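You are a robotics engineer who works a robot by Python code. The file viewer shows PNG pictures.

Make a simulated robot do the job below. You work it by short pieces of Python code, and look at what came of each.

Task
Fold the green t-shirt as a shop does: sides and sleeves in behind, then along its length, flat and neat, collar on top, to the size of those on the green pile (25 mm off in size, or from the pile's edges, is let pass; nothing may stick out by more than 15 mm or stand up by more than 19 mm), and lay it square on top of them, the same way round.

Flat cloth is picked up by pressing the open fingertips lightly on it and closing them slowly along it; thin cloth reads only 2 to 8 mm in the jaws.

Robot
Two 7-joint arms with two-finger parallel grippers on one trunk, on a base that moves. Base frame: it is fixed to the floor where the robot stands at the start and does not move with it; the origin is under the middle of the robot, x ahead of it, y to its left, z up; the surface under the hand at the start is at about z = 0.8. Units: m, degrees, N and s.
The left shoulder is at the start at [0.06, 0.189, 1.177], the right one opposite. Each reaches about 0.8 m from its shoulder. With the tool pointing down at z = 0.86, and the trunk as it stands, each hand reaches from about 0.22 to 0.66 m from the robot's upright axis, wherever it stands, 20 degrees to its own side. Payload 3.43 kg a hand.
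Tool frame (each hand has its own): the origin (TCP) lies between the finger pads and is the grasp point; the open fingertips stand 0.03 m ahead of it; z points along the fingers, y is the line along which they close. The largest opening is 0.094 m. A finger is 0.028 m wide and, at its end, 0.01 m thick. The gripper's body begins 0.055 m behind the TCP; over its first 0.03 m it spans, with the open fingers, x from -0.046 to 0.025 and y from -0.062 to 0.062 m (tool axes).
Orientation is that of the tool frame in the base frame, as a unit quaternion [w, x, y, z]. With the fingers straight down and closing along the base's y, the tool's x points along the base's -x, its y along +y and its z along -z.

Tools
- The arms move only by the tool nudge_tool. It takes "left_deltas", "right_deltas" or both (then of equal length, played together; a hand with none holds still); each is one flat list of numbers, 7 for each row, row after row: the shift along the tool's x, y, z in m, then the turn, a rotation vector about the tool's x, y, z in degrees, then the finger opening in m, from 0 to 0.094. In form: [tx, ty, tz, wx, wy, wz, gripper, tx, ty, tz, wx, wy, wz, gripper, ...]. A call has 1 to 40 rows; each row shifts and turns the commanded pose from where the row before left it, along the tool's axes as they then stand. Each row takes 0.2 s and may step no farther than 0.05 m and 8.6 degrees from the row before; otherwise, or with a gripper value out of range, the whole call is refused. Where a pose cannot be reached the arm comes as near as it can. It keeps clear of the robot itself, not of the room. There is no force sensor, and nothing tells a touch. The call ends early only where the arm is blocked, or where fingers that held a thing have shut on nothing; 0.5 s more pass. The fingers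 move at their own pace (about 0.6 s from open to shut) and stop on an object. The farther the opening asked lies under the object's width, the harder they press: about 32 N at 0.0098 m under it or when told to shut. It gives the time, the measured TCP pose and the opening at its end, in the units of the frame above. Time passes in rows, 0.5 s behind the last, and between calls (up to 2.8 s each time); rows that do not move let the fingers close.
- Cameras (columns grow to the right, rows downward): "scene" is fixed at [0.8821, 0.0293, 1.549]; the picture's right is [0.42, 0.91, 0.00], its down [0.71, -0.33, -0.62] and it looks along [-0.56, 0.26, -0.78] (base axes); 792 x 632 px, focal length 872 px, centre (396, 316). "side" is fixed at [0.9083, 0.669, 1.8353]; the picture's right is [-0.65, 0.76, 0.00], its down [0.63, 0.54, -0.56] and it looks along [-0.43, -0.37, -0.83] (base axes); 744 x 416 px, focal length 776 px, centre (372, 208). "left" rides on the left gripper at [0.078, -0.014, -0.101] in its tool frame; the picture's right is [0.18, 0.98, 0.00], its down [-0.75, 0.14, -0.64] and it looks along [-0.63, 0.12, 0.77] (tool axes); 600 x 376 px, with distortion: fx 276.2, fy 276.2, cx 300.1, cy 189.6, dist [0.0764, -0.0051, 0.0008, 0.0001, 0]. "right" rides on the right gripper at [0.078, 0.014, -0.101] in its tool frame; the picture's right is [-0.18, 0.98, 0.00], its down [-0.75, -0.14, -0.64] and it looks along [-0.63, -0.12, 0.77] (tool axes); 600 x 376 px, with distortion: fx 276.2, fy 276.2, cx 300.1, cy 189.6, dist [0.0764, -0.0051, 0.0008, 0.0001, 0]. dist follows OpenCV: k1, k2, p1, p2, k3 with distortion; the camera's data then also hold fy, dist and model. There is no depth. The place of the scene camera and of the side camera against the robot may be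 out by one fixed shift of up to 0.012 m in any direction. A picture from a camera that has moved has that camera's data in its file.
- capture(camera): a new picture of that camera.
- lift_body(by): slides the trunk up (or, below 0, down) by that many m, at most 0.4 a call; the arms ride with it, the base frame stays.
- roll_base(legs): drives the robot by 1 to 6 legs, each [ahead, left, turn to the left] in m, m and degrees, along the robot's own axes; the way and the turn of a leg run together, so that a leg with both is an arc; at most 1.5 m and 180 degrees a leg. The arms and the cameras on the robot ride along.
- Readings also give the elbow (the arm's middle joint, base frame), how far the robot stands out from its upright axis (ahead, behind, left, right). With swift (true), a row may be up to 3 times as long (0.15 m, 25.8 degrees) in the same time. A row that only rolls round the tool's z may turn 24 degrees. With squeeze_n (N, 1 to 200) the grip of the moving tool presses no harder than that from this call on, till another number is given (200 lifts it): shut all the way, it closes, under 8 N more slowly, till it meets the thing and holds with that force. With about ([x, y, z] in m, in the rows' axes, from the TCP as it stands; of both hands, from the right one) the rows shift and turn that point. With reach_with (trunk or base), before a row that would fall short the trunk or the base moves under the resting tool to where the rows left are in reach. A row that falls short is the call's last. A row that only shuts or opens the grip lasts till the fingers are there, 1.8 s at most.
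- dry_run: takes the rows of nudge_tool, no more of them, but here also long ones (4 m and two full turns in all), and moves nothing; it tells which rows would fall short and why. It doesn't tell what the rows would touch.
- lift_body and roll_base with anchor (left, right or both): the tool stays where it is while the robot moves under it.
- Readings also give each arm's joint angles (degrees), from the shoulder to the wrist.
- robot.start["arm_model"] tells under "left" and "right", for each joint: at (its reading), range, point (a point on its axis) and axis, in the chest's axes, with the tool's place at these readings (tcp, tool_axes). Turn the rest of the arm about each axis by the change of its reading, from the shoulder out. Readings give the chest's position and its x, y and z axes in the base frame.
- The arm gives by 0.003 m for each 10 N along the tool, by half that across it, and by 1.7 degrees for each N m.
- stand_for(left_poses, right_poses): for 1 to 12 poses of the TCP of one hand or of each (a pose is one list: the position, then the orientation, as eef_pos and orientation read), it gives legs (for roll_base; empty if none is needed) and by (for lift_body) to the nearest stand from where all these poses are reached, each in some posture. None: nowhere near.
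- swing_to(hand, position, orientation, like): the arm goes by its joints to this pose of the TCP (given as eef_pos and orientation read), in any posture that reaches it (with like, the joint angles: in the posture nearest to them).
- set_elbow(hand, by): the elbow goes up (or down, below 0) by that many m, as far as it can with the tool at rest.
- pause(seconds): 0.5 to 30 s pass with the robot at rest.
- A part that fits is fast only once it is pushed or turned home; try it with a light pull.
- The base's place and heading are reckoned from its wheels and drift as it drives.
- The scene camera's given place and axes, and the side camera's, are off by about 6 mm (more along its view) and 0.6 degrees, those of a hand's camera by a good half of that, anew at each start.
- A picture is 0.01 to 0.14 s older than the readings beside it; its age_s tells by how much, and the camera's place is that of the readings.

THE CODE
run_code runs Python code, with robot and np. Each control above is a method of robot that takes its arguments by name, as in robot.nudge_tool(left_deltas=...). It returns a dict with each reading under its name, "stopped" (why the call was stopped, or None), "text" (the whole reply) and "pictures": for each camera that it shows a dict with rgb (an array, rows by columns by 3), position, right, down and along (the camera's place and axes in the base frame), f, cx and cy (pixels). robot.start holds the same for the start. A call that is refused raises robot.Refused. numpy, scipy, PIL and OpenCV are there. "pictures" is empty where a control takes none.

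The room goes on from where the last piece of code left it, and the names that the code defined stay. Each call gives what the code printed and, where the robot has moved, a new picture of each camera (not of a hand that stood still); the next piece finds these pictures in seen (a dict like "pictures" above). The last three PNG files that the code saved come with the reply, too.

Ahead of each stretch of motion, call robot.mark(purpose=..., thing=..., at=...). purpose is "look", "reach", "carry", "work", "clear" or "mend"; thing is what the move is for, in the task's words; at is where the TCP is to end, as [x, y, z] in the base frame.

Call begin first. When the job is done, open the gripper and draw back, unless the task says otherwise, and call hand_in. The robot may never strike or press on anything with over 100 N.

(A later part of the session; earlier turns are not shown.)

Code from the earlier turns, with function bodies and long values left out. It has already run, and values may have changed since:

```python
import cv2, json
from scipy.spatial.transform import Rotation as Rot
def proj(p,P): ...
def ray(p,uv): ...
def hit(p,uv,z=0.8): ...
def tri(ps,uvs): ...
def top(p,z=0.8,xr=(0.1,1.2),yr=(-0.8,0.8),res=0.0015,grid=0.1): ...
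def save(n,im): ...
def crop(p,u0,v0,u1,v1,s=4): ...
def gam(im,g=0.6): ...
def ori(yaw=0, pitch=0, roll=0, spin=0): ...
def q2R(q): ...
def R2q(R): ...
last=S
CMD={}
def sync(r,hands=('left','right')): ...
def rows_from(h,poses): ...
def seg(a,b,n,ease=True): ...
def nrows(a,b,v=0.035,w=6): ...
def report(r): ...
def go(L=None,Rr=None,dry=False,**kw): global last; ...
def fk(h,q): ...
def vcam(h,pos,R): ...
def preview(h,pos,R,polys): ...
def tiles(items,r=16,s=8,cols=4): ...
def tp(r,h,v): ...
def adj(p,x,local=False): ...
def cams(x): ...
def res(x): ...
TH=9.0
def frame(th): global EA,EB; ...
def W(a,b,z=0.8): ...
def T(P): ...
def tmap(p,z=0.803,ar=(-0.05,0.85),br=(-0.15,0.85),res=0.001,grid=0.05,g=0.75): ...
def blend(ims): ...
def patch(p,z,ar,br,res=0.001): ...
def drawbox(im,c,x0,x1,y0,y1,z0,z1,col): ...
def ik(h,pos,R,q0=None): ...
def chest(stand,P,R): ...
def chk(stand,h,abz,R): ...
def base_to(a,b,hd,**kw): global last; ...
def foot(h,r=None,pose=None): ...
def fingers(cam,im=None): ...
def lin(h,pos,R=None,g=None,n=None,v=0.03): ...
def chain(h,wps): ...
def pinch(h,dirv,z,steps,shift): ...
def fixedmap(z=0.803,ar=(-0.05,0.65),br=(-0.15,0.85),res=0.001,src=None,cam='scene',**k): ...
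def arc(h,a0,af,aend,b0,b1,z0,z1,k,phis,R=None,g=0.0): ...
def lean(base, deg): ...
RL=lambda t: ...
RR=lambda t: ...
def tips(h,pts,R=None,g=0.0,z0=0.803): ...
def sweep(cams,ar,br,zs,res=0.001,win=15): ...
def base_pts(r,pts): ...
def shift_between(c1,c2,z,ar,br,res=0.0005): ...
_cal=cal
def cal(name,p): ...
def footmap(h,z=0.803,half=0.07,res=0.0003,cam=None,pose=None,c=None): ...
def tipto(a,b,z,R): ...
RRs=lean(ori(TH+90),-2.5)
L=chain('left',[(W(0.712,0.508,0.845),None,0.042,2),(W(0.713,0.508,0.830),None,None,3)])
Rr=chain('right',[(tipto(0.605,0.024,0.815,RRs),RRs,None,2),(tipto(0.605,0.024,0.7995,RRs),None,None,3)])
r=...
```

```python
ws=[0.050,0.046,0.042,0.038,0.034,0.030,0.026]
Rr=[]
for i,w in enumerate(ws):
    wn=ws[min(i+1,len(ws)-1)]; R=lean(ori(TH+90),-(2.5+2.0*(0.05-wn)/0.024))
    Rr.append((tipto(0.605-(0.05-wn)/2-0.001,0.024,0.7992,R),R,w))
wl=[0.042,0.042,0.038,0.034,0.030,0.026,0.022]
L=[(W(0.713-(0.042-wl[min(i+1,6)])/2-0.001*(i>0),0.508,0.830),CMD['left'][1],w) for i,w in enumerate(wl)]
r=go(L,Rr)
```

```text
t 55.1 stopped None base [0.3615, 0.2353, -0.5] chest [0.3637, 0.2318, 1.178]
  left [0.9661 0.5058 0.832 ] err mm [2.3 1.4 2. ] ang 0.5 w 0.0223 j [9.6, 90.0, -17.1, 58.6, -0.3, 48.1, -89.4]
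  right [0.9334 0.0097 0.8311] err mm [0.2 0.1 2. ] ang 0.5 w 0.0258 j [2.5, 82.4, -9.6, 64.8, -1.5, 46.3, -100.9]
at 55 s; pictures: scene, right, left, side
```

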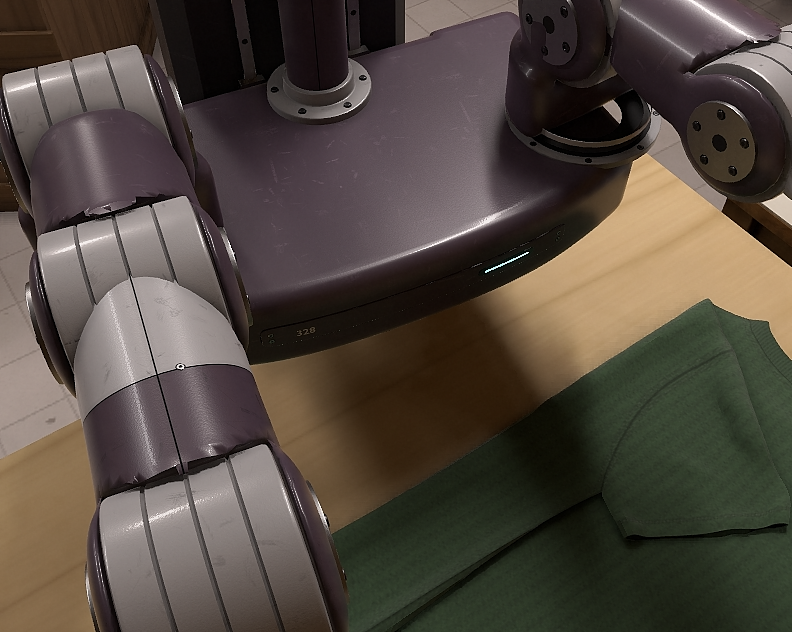

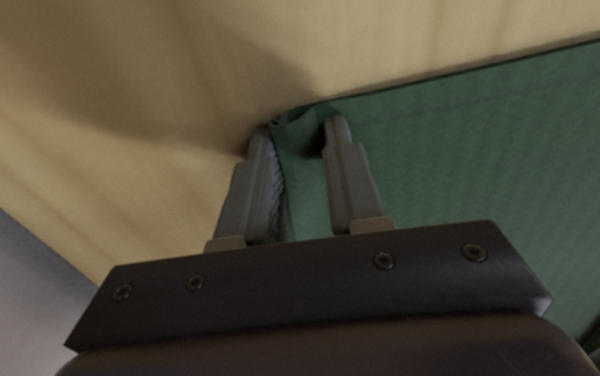

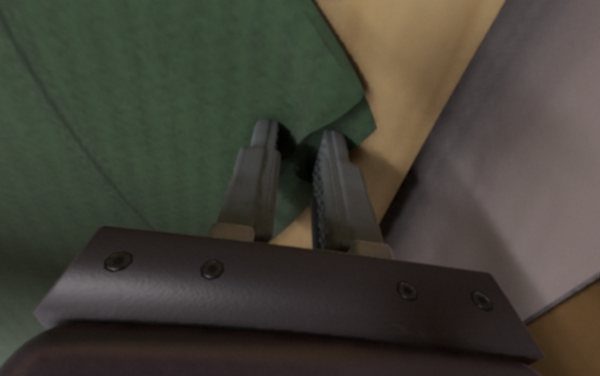

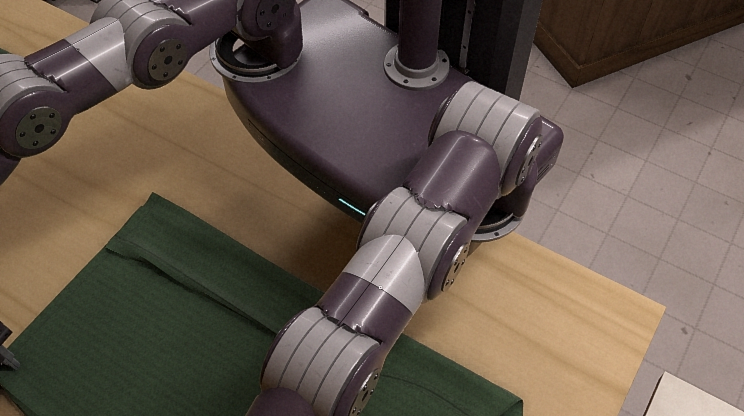

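```python
def zoomh(u0=220,v0=70,u1=380,v1=220,s=4): return np.hstack([gam(crop(seen['left'],u0,v0,u1,v1,s),0.55),gam(crop(seen['right'],u0,v0,u1,v1,s),0.55)])
save('a',zoomh())
```

```text
at 55 s; pictures: a.png
```

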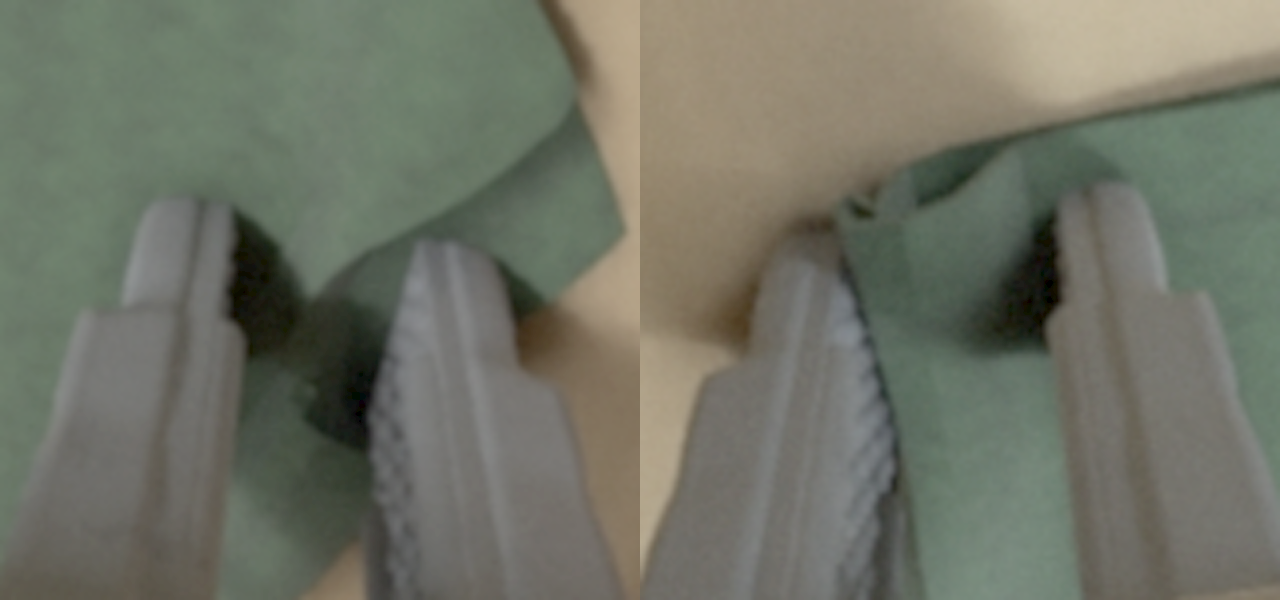

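```python
R=CMD['right'][1]
ws=[0.022,0.018,0.014,0,0,0]; sh=[0.018,0.014,0.008,0.006,0.006,0.006]
Rr=[(tipto(0.605-(0.05-s)/2-0.001,0.024,0.7992,R),R,w) for w,s in zip(ws,sh)]
wl=[0.022,0.018,0.014,0,0,0]; 
L=[(W(0.713-(0.042-s)/2-0.001,0.508,0.830),CMD['left'][1],w) for w,s in zip(wl,sh)]
r=go(L,Rr)
```

```text
t 56.4 stopped None base [0.3615, 0.2353, -0.5] chest [0.3639, 0.2318, 1.178]
  left [0.9581 0.5045 0.832 ] err mm [2.2 1.3 2. ] ang 0.2 w 0.0038 j [9.8, 87.9, -16.4, 62.4, 0.2, 45.9, -90.2]
  right [0.9243 0.0082 0.832 ] err mm [1.  0.2 2.9] ang 0.3 w 0.0035 j [2.7, 80.3, -8.6, 68.3, -1.6, 44.1, -101.2]
at 56 s; pictures: scene, right, left, side
```

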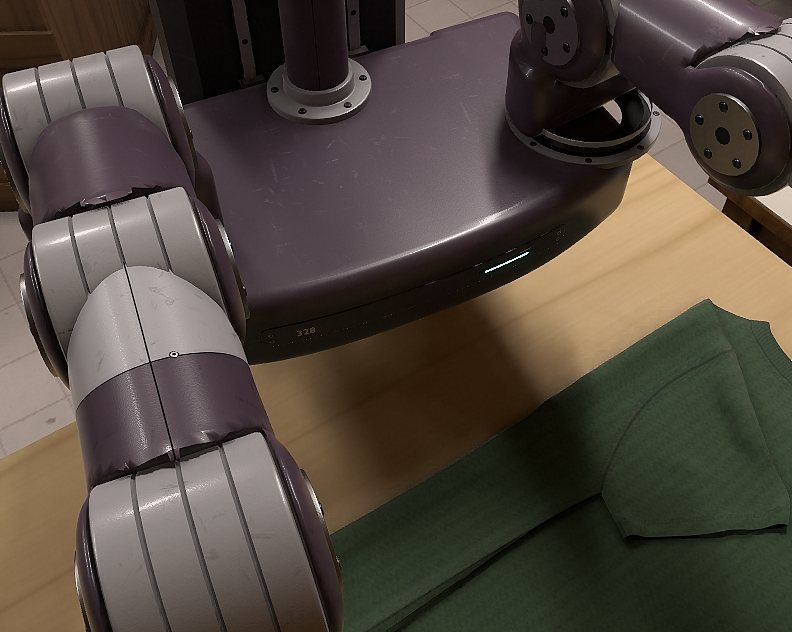

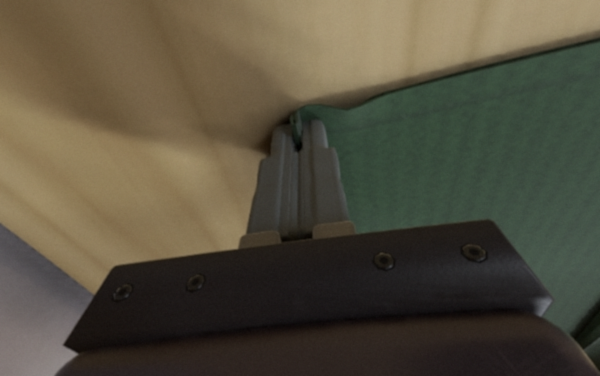

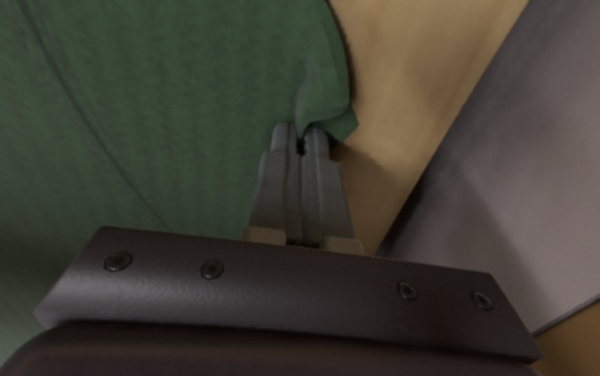

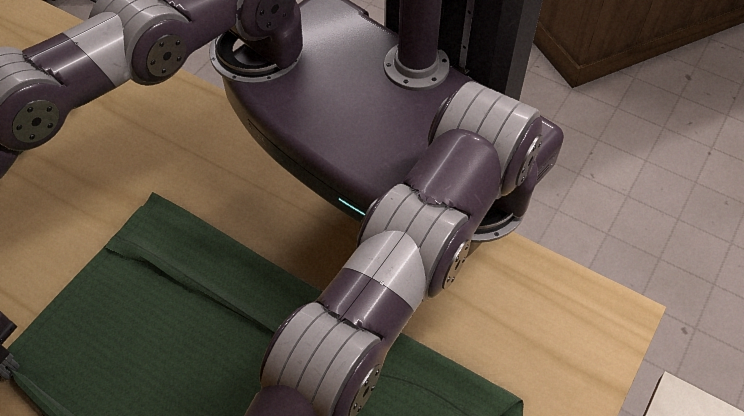

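```python
save('a',zoomh())
for h in('left','right'): print(h,T(tp(last,h,[0,0,0.03])))
save('b',fixedmap(z=0.808,ar=(0.2,0.6),br=(0.2,0.75),res=0.0007,g=0.55))
```

```text
left [0.69638704 0.50885858 0.80200012]
right [0.58310832 0.02392127 0.80208572]
at 56 s; pictures: a.png, b.png
```

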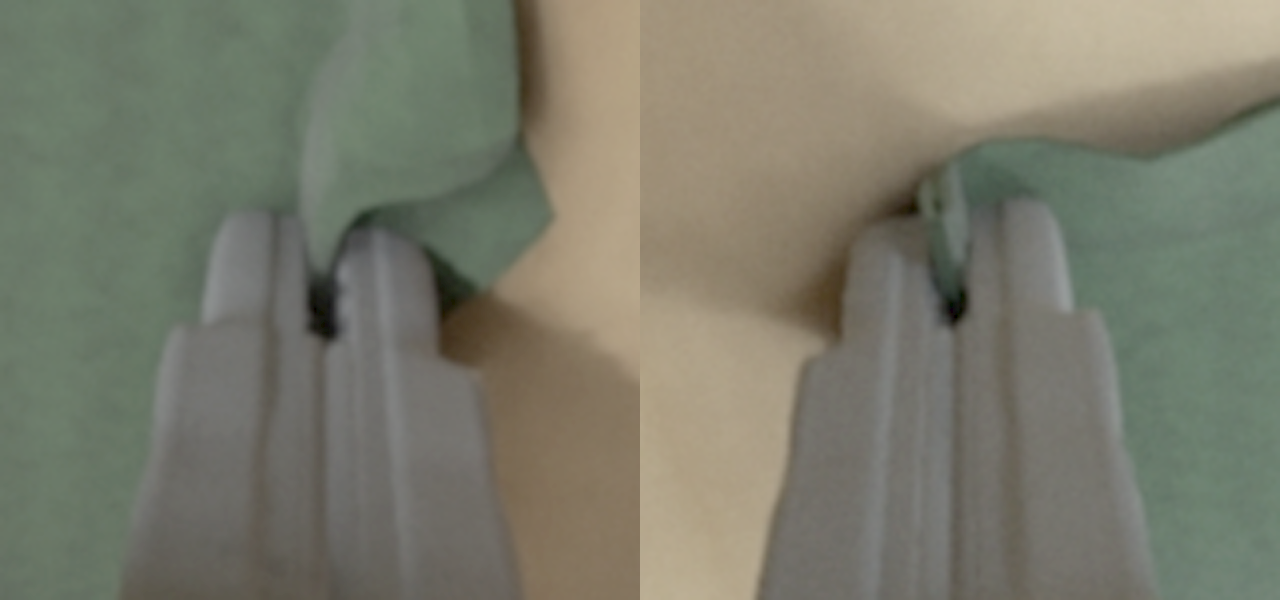

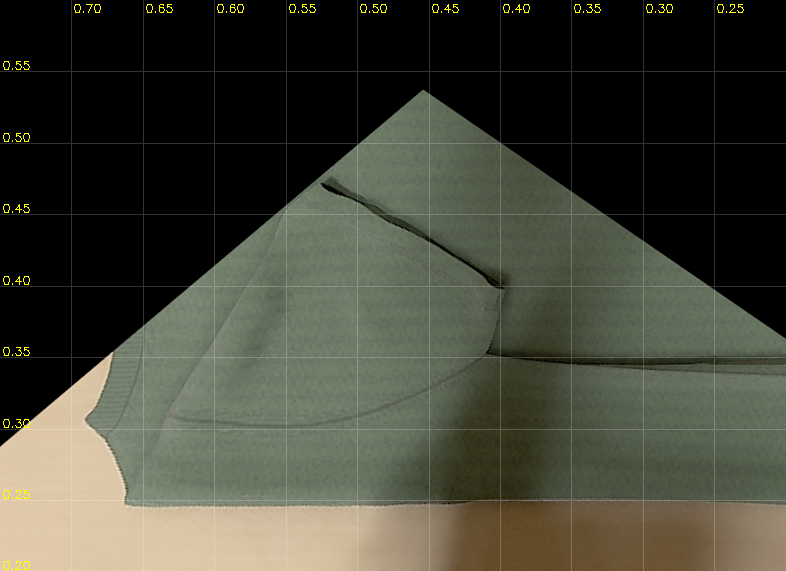

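```python
dl=[(0.002,0.008),(0.014,0.026),(0.036,0.05),(0.062,0.075),(0.088,0.1),(0.114,0.124),(0.138,0.146),(0.158,0.162),(0.176,0.169),(0.194,0.159),(0.214,0.139),(0.234,0.119),(0.255,0.098),(0.276,0.077),(0.297,0.056),(0.317,0.038),(0.334,0.024),(0.344,0.018),(0.349,0.016)]
dr=[(0.0,0.003),(0.001,0.006),(0.002,0.009),(0.004,0.012),(0.008,0.017),(0.016,0.026),(0.03,0.04),(0.048,0.055),(0.066,0.062),(0.082,0.052),(0.098,0.037),(0.11,0.025),(0.116,0.018),(0.119,0.014),(0.121,0.012),(0.122,0.012),(0.123,0.012),(0.124,0.012),(0.125,0.012)]
Rs=[lean(ori(TH+90),-4.5+(4.5+20)*np.clip((i-3)/10,0,1)) for i in range(len(dr))]
L=tips('left',[(0.696-d,0.508,h) for d,h in dl]); Rr=tips('right',[(0.583-d,0.024,h) for d,h in dr],R=Rs)
robot.mark(purpose='work',thing='fold far side and sleeve of the green t-shirt',at=list(map(float,L[-1][0])))
r=go(L,Rr,dry=True)
if 'every row' in r['text']: r=go(L,Rr)
```

```text
every row is in reach
t 60.9 stopped None base [0.3614, 0.2353, -0.5] chest [0.363, 0.2318, 1.1779]
  left [0.6144 0.449  0.848 ] err mm [ 1.2  0.1 -1. ] ang 0.3 w 0.0038 j [9.2, 50.1, 16.5, 139.9, 0.6, -26.5, -90.0]
  right [ 0.7881 -0.0125  0.843 ] err mm [-0.3  0.9 -0.2] ang 0.1 w 0.0035 j [11.7, 7.2, 93.1, 57.2, 63.6, 8.0, -173.5]
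at 61 s; pictures: scene, right, left, side
```

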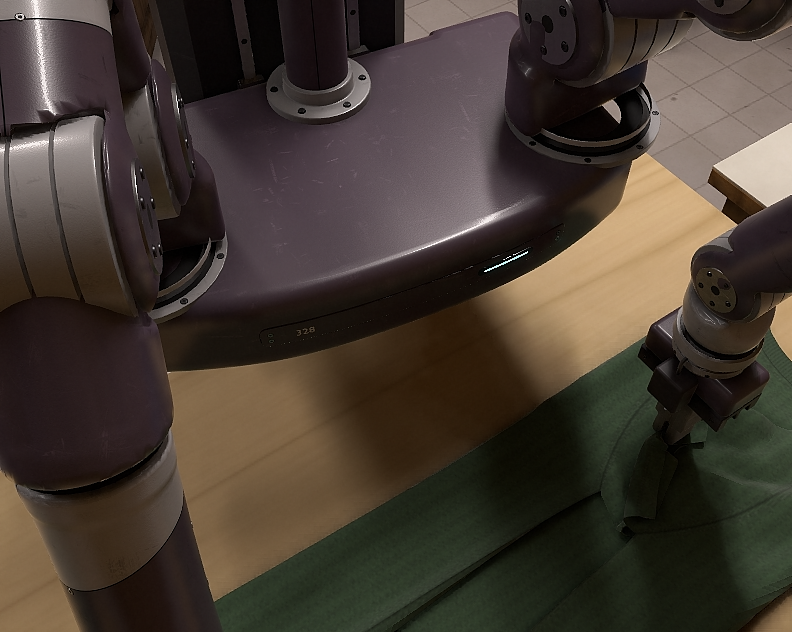

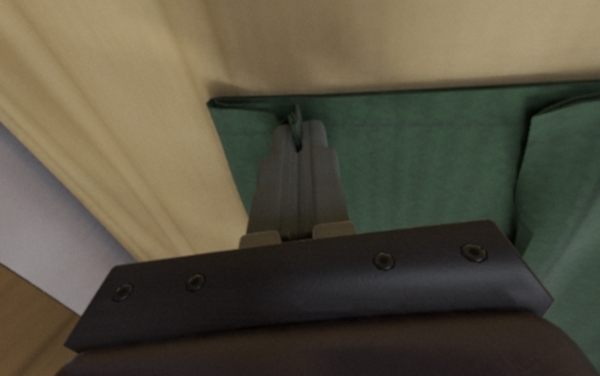

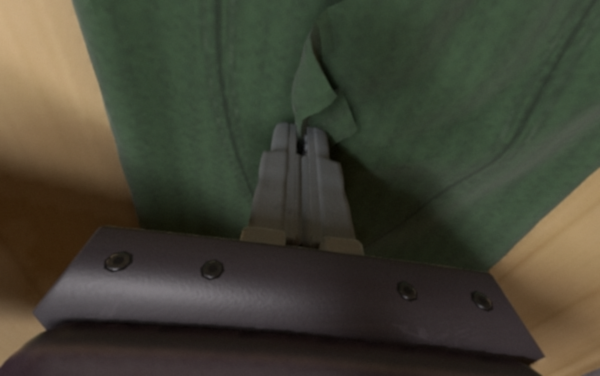

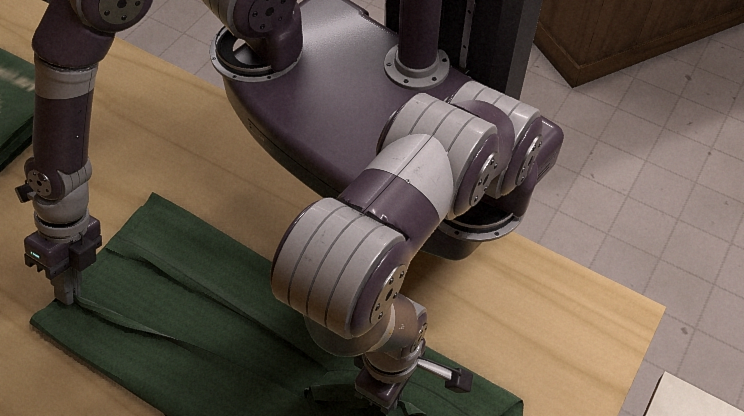

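```python
ar=(0.2,0.58);br=(-0.1,0.8)
save('a',np.vstack([fixedmap(z=0.806,ar=ar,br=br,g=0.6),fixedmap(cam='side',z=0.806,ar=ar,br=br,g=0.6)]))
save('b',np.vstack([tmap(seen['left'],z=0.806,ar=ar,br=br,g=0.6),tmap(seen['right'],z=0.806,ar=ar,br=br,g=0.6)]))
save('c',zoomh(190,60,390,200,3))
```

```text
at 61 s; pictures: a.png, b.png, c.png
```

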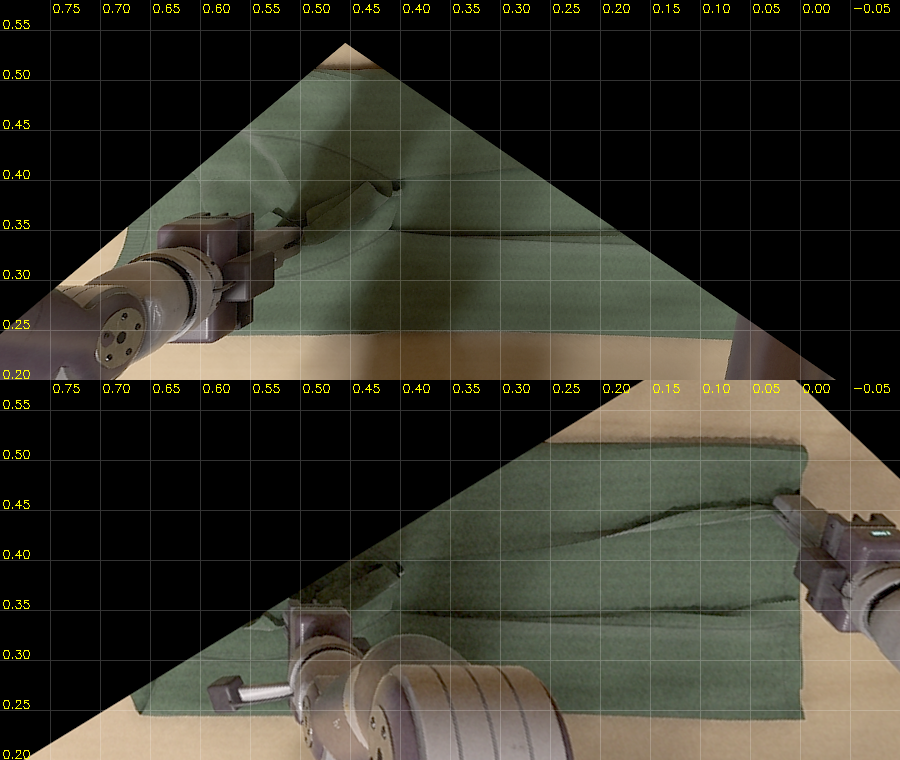

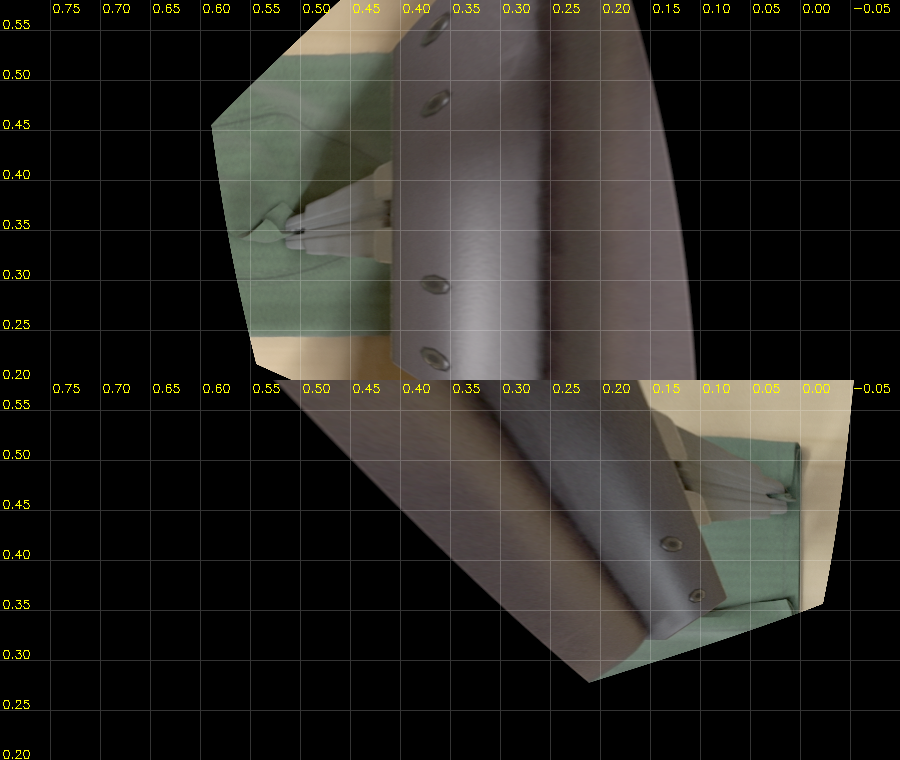

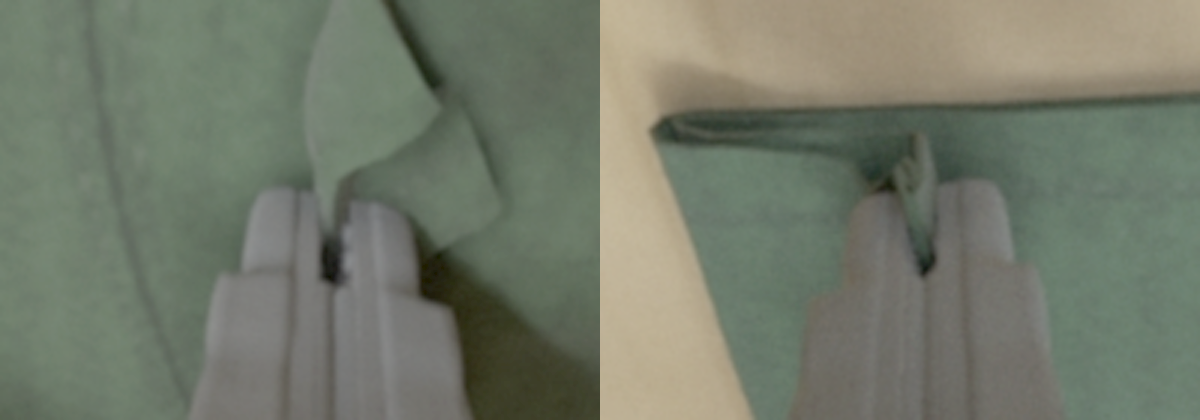

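```python
robot.mark(purpose='clear',thing='far side of the green t-shirt',at=list(map(float,W(0.35,0.505,0.89))))
L=chain('left',[(W(0.344,0.508,0.85),None,0.02,1),(W(0.338,0.508,0.854),None,0.04,1),(W(0.336,0.508,0.864),None,0.05,1),(W(0.35,0.508,0.895),None,0.05,4)])
R20=CMD['right'][1]; R10=lean(ori(TH+90),12); R00=ori(TH+90)
Rr=chain('right',[(tipto(0.454,0.024,0.816,R20),None,0.02,1),(tipto(0.445,0.024,0.82,R20),None,0.042,1),(tipto(0.438,0.024,0.828,R10),R10,0.056,1),(tipto(0.44,0.02,0.89,R00),R00,0.056,4)])
r=go(L,Rr,dry=True)
if 'every row' in r['text']: r=go(L,Rr)
```

```text
every row is in reach
t 62.8 stopped None base [0.3614, 0.2353, -0.5] chest [0.363, 0.2317, 1.1819]
  left [0.616  0.4497 0.894 ] err mm [-0.1  0.3 -1. ] ang 0.3 w 0.0502 j [9.6, 30.5, 29.2, 136.7, -0.1, -16.8, -89.7]
  right [ 0.7805 -0.0186  0.9197] err mm [-0.9 -0.1 -0.3] ang 0.3 w 0.056 j [8.9, 35.9, 20.2, 105.2, 0.4, 18.4, -108.8]
at 63 s; pictures: scene, right, left, side
```

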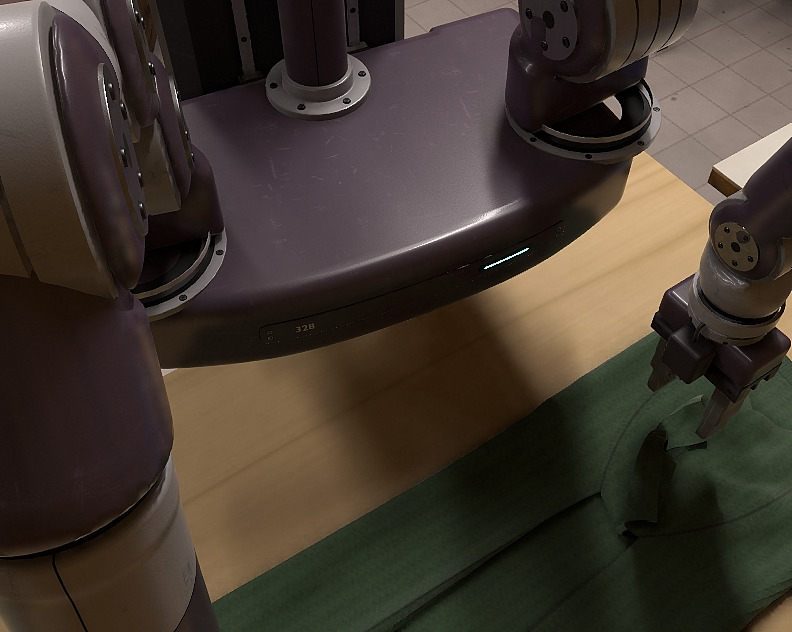

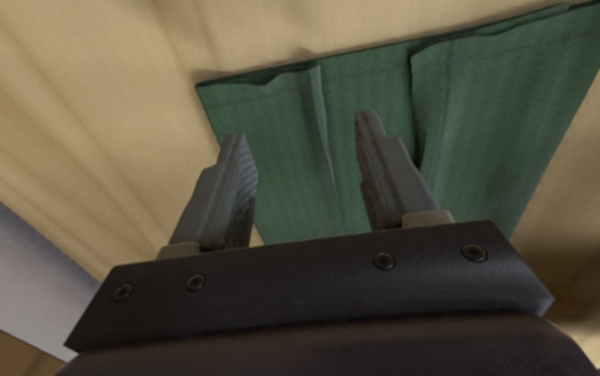

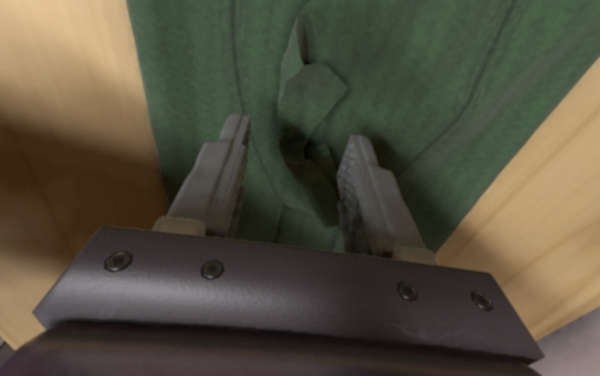

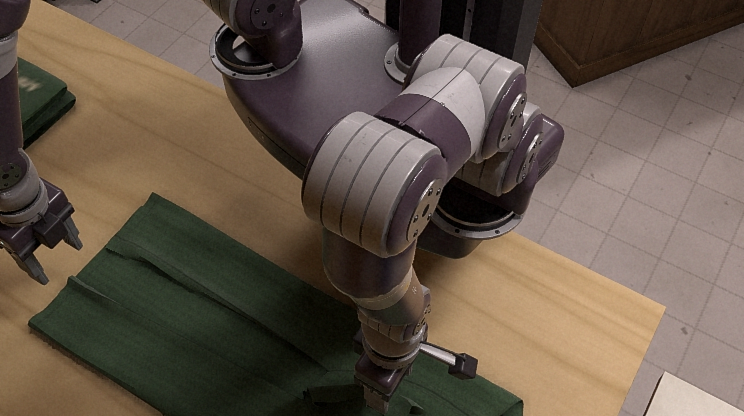

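```python
P8={k:dict(v) for k,v in seen.items()}
save('a',np.hstack([tmap(cal('scene',seen['scene']),z=0.818,ar=(0.22,0.54),br=(0.36,0.68),res=0.0006,g=0.5),tmap(seen['left'],z=0.818,ar=(0.22,0.54),br=(0.36,0.68),res=0.0006,g=0.5)]))
save('b',np.hstack([tmap(cal('side',seen['side']),z=0.808,ar=(0.22,0.54),br=(-0.05,0.27),res=0.0006,g=0.5),tmap(seen['right'],z=0.808,ar=(0.22,0.54),br=(-0.05,0.27),res=0.0006,g=0.5)]))
save('c',np.vstack([gam(crop(seen['right'],180,0,600,180,2.5),0.55),gam(crop(seen['side'],20,180,230,340,5),0.5)]))
```

```text
at 63 s; pictures: a.png, b.png, c.png
```

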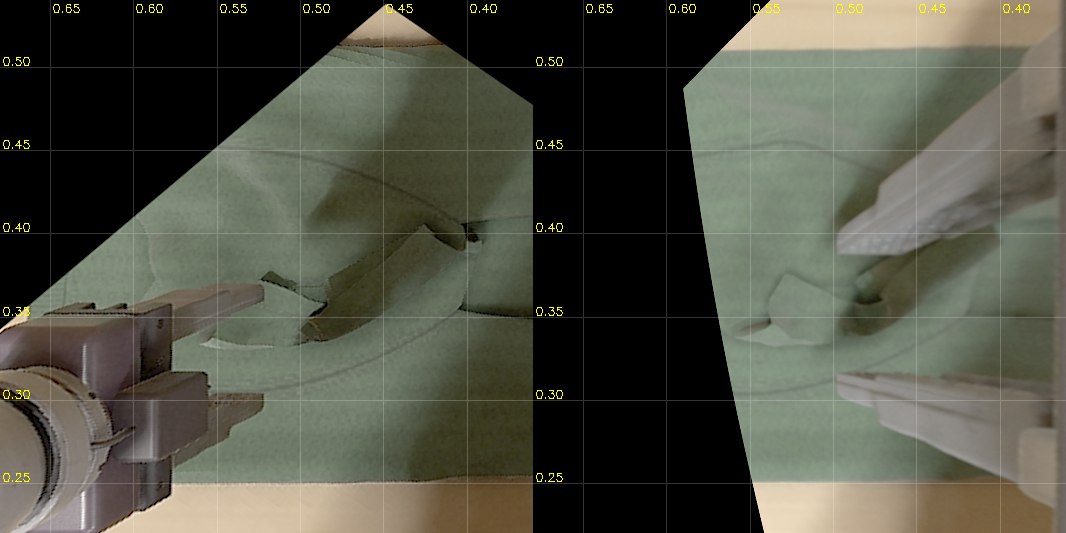

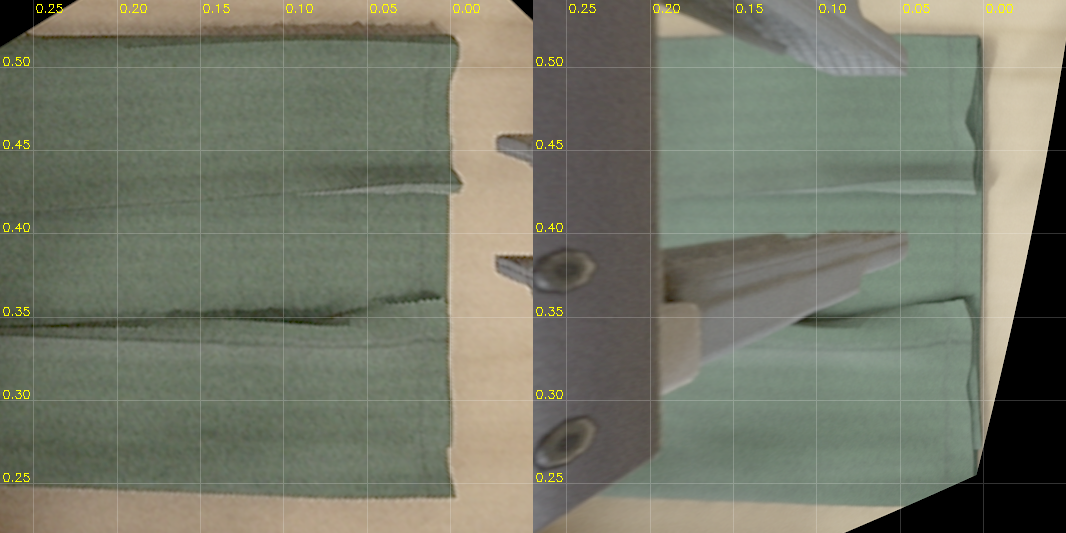

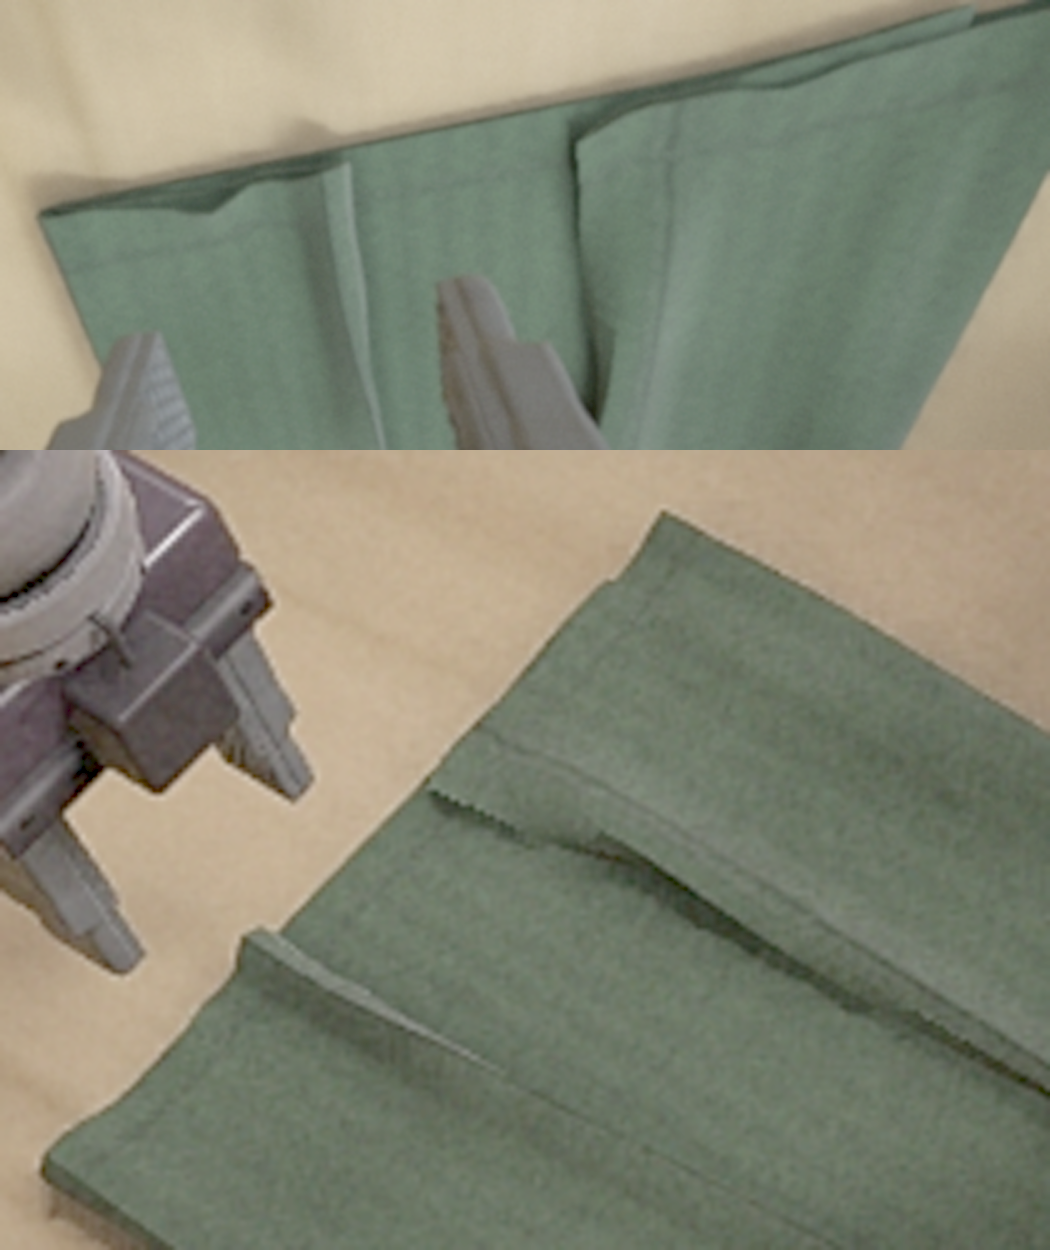

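```python
def tocur(stand,P,R):
    p,Rc=chest(stand,P,R); x,y,h=last['robot x, y, heading']; Rb=Rot.from_euler('z',h,degrees=True)
    return Rb.apply(p)+np.array([x,y,last['chest position'][2]]),Rb*Rc
def virt(seq,show=True):
    # seq: list of (stand,(Pl,Rl),(Pr,Rr))
    L=[(*tocur(s,*l),0.02) for s,l,r_ in seq]; Rr=[(*tocur(s,*r_),0.02) for s,l,r_ in seq]
    r=robot.dry_run(left_deltas=rows_from('left',L),right_deltas=rows_from('right',Rr)); 
    if show: print(r['text'][:700])
    return r
def pair(b,h,an=0.29,af=0.47,yl=0,roll=0):
    Rl=Rot.from_rotvec(EA*np.radians(roll))*ori(TH+yl); Rn=Rot.from_rotvec(EA*np.radians(roll))*ori(TH)
    return (tipto(af,b,0.803+h,Rl),Rl),(tipto(an,b,0.803+h,Rn),Rn)
def pre(st): return (st,(W(st[0]+0.45,st[1]+0.15,0.93),ori(TH)),(W(st[0]+0.38,st[1]-0.2,0.93),ori(TH)))
for S1,S2 in(((-0.03,0.14,0,1.25),(-0.03,0.39,0,1.25)),((-0.03,0.16,0,1.25),(-0.03,0.48,0,1.25)),((-0.05,0.2,-12,1.25),(-0.05,0.48,-12,1.25))):
    print(S1,S2)
    virt([pre(S1),(S1,*pair(0.02,0.05)),(S1,*pair(0.02,0)),(S1,*pair(0.12,0.09)),(S1,*pair(0.21,0.18)),(S2,*pair(0.46,0.18)),(S2,*pair(0.55,0.09)),(S2,*pair(0.62,0.02)),(S2,*pair(0.66,0.0)),(S2,*pair(0.56,0.1))])
```

```text
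(-0.03, 0.14, 0, 1.25) (-0.03, 0.39, 0, 1.25)
left hand would fall short: row 4 (row 4: the arm would meet the other arm; short by 0.102 m and 0.0 degrees; another posture of the arm reaches the last pose; with reach_with the robot looks for a place from which the rows are in reach)
(-0.03, 0.16, 0, 1.25) (-0.03, 0.48, 0, 1.25)
left hand would fall short: row 4, 7 (row 4: the arm would meet the other arm; short by 0.08 m and 0.0 degrees; another posture of the arm reaches the last pose; with reach_with the robot looks for a place from which the rows are in reach)
(-0.05, 0.2, -12, 1.25) (-0.05, 0.48, -12, 1.25)
every row is in reach
at 63 s; pictures: scene, side
```

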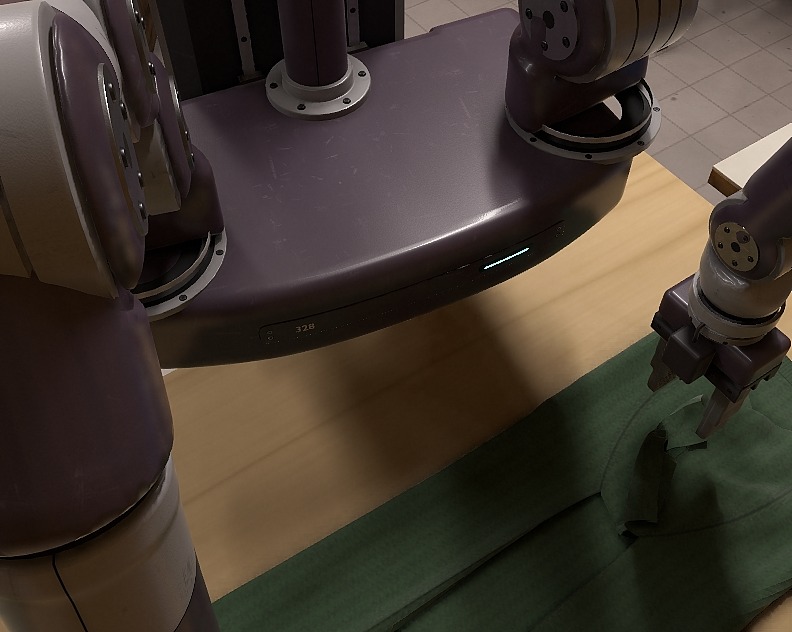

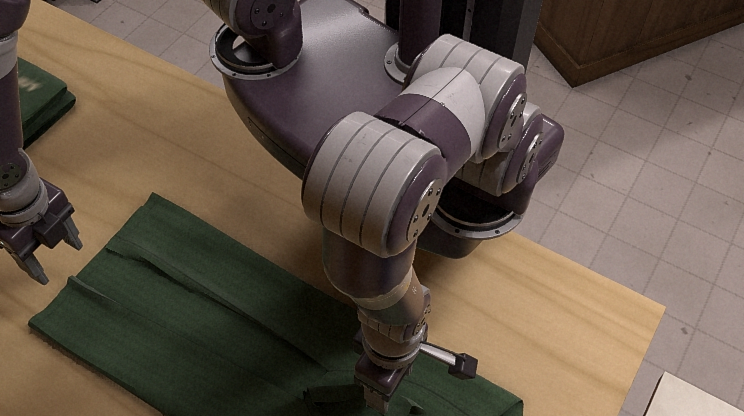

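```python
Z,Sc=sweep([cal('scene',seen['scene']),seen['left']],(0.25,0.49),(0.42,0.56),np.arange(0.798,0.836,0.001))
print(np.where(Sc>0.4,np.round((Z-0.8)*1000),-99)[::12,::12].astype(int))
for S1,S2 in(((-0.06,0.2,-15,1.25),(-0.06,0.46,-15,1.25)),((-0.07,0.19,-18,1.25),(-0.07,0.45,-18,1.25)),((-0.08,0.17,-20,1.26),(-0.08,0.44,-20,1.26))):
  for an,af in((0.29,0.47),(0.295,0.465)):
    print(S1,S2,an,af)
    k=dict(an=an,af=af)
    virt([pre(S1),(S1,*pair(0.02,0.05,**k)),(S1,*pair(0.02,0,**k)),(S1,*pair(0.12,0.09,**k)),(S1,*pair(0.21,0.18,**k)),(S2,*pair(0.46,0.18,**k)),(S2,*pair(0.55,0.09,**k)),(S2,*pair(0.62,0.02,**k)),(S2,*pair(0.68,0.0,**k)),(S2,*pair(0.56,0.1,**k))])
```

```text
[[-99 -99 -99 -99 -99 -99  15  16  33   3  13 -99]
 [-99 -99 -99 -99 -99 -99  14  14  29   2   5 -99]
 [-99 -99 -99 -99 -99 -99   1   0  -2  -2   7 -99]
 [-99 -99 -99  23  21   4   2   1   0 -99 -99 -99]
 [-99 -99 -99  22  21  19  17  16   3 -99 -99 -99]
 [-99 -99  17   2  34 -99  10 -99 -99 -99 -99 -99]
 [ 19  18  16  16 -99 -99   9 -99 -99 -99 -99 -99]
 [ 18  18  15  15  15  11   9 -99 -99 -99 -99 -99]
 [ 19  16  15  15  13  11 -99 -99  32  34 -99 -99]
 [-99 -99 -99 -99  16 -99 -99 -99 -99 -99  21  29]
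 [-99 -99 -99 -99  18  18 -99 -99 -99  19  19  -1]
 [-99 -99 -99 -99  18  18  16 -99  13  15  16   3]
 [-99 -99 -99 -99 -99  19  18  14  12  12   8   7]
 [  6 -99  32 -99 -99  18  19  11   7   6   6   6]
 [  5   5 -99 -99   6   6   6   6   0   2   3   4]
 [-99 -99 -99   5   5   5  24 -99 -99  -1  -2 -99]
 [-99 -99 -99 -99   5   6  23 -99  10 -99 -99 -99]
 [ 17 -99 -99 -99   6   6   6  17  17 -99 -99 -99]
 [-99 -99 -99   7   7  16  16  -1  10 -99 -99 -99]
 [-99 -99  15  15  15  16  16  11  10   9  32 -99]]
(-0.06, 0.2, -15, 1.25) (-0.06, 0.46, -15, 1.25) 0.29 0.47
right hand would fall short: row 9 (row 9: the arm would meet the robot's body; short by 0.008 m and 0.0 degrees; no clear posture reaches the last pose from here; it does with the base 0.0 m ahead and 0.1 to the left; it does with the tool turned by [-4.0, 15.0, 0.0] degrees about the base axes; with reach_with the robot looks for a place from which the rows are in reach)
(-0.06, 0.2, -15, 1.25) (-0.06, 0.46, -15, 1.25) 0.295 0.465
right hand would fall short: row 9 (row 9: the arm would meet the robot's body; short by 0.011 m and 0.0 degrees; no clear posture reaches the last pose from here; it does with the base 0.071 m ahead and 0.071 to the left; it does with the tool turned by [-4.0, 15.0, 0.0] degrees about the base axes; with reach_with the robot looks for a place from which the rows are in reach)
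(-0.07, 0.19, -18, 1.25) (-0.07, 0.45, -18, 1.25) 0.29 0.47
right hand would fall short: row 9 (row 9: the arm would meet the robot's body; short by 0.03 m and 0.0 degrees; no clear posture reaches the last pose from here; it does with the base 0.0 m ahead and 0.1 to the left; it does with the tool turned by [7.0, 13.0, 0.0] degrees about the base axes; with reach_with the robot looks for a place from which the rows are in reach)
(-0.07, 0.19, -18, 1.25) (-0.07, 0.45, -18, 1.25) 0.295 0.465
right hand would fall short: row 9 (row 9: the arm would meet the robot's body; short by 0.033 m and 0.0 degrees; no clear posture reaches the last pose from here; it does with the base 0.0 m ahead and 0.1 to the left; it does with the tool turned by [7.0, 13.0, 0.0] degrees about the base axes; with reach_with the robot looks for a place from which the rows are in reach)
(-0.08, 0.17, -20, 1.26) (-0.08, 0.44, -20, 1.26) 0.29 0.47
right hand would fall short: row 9, 10 (row 9: the arm would meet the robot's body; short by 0.058 m and 0.0 degrees; no clear posture reaches the last pose from here; it does with the base 0.0 m ahead and 0.1 to the left; it does with the tool turned by [6.0, 14.0, 0.0] degrees about the base axes; with reach_with the robot looks for a place from which the rows are in reach)
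(-0.08, 0.17, -20, 1.26) (-0.08, 0.44, -20, 1.26) 0.295 0.465
right hand would fall short: row 9, 10 (row 9: the arm would meet the robot's body; short by 0.062 m and 0.0 degrees; no clear posture reaches the last pose from here; it does with the base 0.0 m ahead and 0.1 to the left; it does with the tool turned by [6.0, 14.0, 0.0] degrees about the base axes; with reach_with the robot looks for a place from which the rows are in reach)
at 63 s; pictures: scene, side
```

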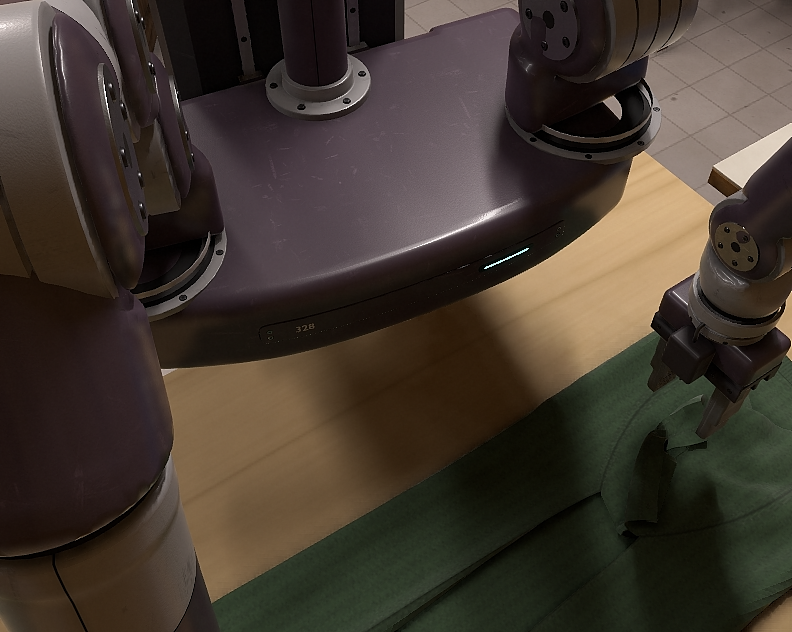

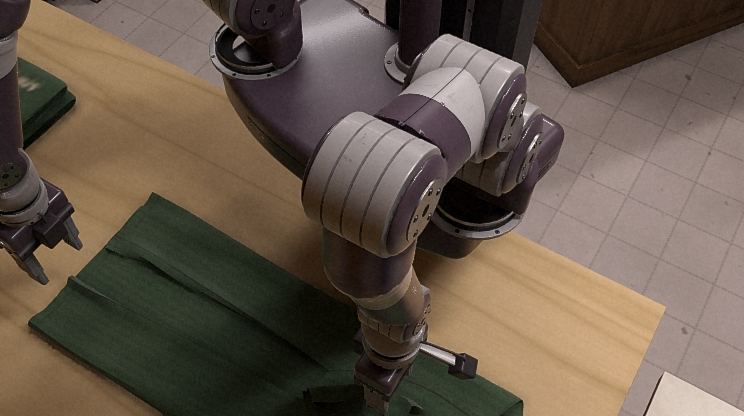

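```python
import itertools
for a0,hd,zc in itertools.product((-0.06,-0.10,-0.13),(-4,-9,-13),(1.19,1.25)):
    S2=(a0,0.47,hd,zc); k=dict(an=0.28,af=0.475)
    r=virt([pre((a0,0.47,0,zc)),(S2,*pair(0.36,0.10,**k)),(S2,*pair(0.46,0.17,**k)),(S2,*pair(0.55,0.09,**k)),(S2,*pair(0.62,0.02,**k)),(S2,*pair(0.67,0.0,**k)),(S2,*pair(0.69,0.0,**k)),(S2,*pair(0.71,0.0,**k))],show=False)
    print(S2,' | '.join(l.split(';')[0][:110] for l in r['text'].split('\n')))
```

```text
(-0.06, 0.47, -4, 1.19) every row is in reach
(-0.06, 0.47, -4, 1.25) every row is in reach
(-0.06, 0.47, -9, 1.19) every row is in reach
(-0.06, 0.47, -9, 1.25) every row is in reach
(-0.06, 0.47, -13, 1.19) every row is in reach
(-0.06, 0.47, -13, 1.25) right hand would fall short: row 8 (row 8: the arm would meet the robot's body
(-0.1, 0.47, -4, 1.19) left hand would fall short: row 2, 3 (row 2: joint 6 at its end (1 is at the shoulder)
(-0.1, 0.47, -4, 1.25) left hand would fall short: row 2 (row 2: joint 6 at its end (1 is at the shoulder)
(-0.1, 0.47, -9, 1.19) left hand would fall short: row 2 (row 2: joint 6 at its end (1 is at the shoulder)
(-0.1, 0.47, -9, 1.25) right hand would fall short: row 8 (row 8: joint 6 at its end (1 is at the shoulder)
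(-0.1, 0.47, -13, 1.19) right hand would fall short: row 8 (row 8: joint 6 at its end (1 is at the shoulder)
(-0.1, 0.47, -13, 1.25) right hand would fall short: row 7, 8 (row 7: the arm would meet the robot's body
(-0.13, 0.47, -4, 1.19) left hand would fall short: row 2, 3, 4 (row 2: joint 6 at its end (1 is at the shoulder) | right hand would fall short: row 3, 4, 8 (row 3: the arm would meet the other arm
(-0.13, 0.47, -4, 1.25) left hand would fall short: row 2, 3 (row 2: joint 6 at its end (1 is at the shoulder) | right hand would fall short: row 3, 8 (row 3: the arm would meet the other arm
(-0.13, 0.47, -9, 1.19) left hand would fall short: row 2, 3 (row 2: joint 6 at its end (1 is at the shoulder) | right hand would fall short: row 3, 7, 8 (row 3: the arm would meet the other arm
(-0.13, 0.47, -9, 1.25) left hand would fall short: row 2, 3 (row 2: joint 6 at its end (1 is at the shoulder) | right hand would fall short: row 7, 8 (row 7: joint 6 at its end (1 is at the shoulder)
(-0.13, 0.47, -13, 1.19) left hand would fall short: row 2, 3 (row 2: joint 6 at its end (1 is at the shoulder) | right hand would fall short: row 7, 8 (row 7: joint 6 at its end (1 is at the shoulder)
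(-0.13, 0.47, -13, 1.25) left hand would fall short: row 2 (row 2: joint 6 at its end (1 is at the shoulder) | right hand would fall short: row 6, 7, 8 (row 6: joint 6 at its end (1 is at the shoulder)
at 63 s; pictures: scene, side
```

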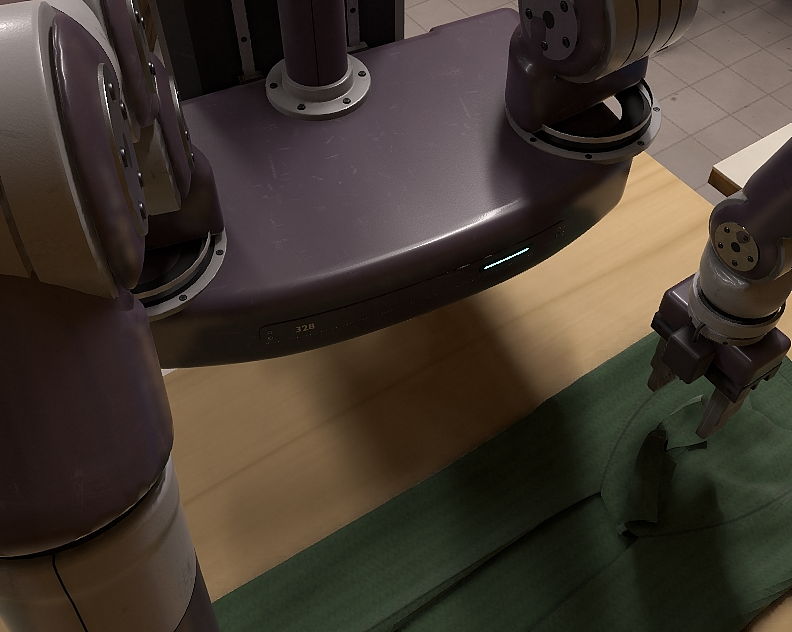

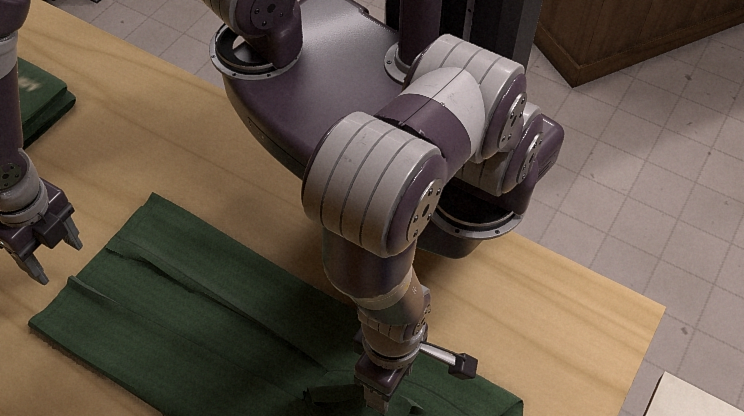

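```python
for zc,b1,a0 in itertools.product((1.182,1.23),(0.16,0.2),(-0.05,-0.065)):
    S1=(a0,b1,-9.5,zc);S2=(a0,0.47,-9.5,zc); k=dict(an=0.285,af=0.475)
    h=(0.6-(0.47-b1))/2
    r=virt([pre((a0,b1,0,zc)),(S1,*pair(0.02,0.07,**k)),(S1,*pair(0.015,0,**k)),(S1,*pair(0.12,0.08,**k)),(S1,*pair(0.04+h,h,**k)),(S2,*pair(0.55,0.09,**k)),(S2,*pair(0.62,0.02,**k)),(S2,*pair(0.69,0.0,**k)),(S2,*pair(0.66,0.08,**k))],show=False)
    print(S1,' | '.join(l.split(';')[0][:110] for l in r['text'].split('\n')))
```

```text
(-0.05, 0.16, -9.5, 1.182) every row is in reach
(-0.065, 0.16, -9.5, 1.182) every row is in reach
(-0.05, 0.2, -9.5, 1.182) left hand would fall short: row 7 (row 7: the arm would meet the other arm
(-0.065, 0.2, -9.5, 1.182) left hand would fall short: row 2, 3 (row 2: joint 6 at its end (1 is at the shoulder)
(-0.05, 0.16, -9.5, 1.23) every row is in reach
(-0.065, 0.16, -9.5, 1.23) every row is in reach
(-0.05, 0.2, -9.5, 1.23) left hand would fall short: row 3 (row 3: joint 6 at its end (1 is at the shoulder)
(-0.065, 0.2, -9.5, 1.23) left hand would fall short: row 2, 3 (row 2: joint 6 at its end (1 is at the shoulder)
at 63 s; pictures: scene, side
```

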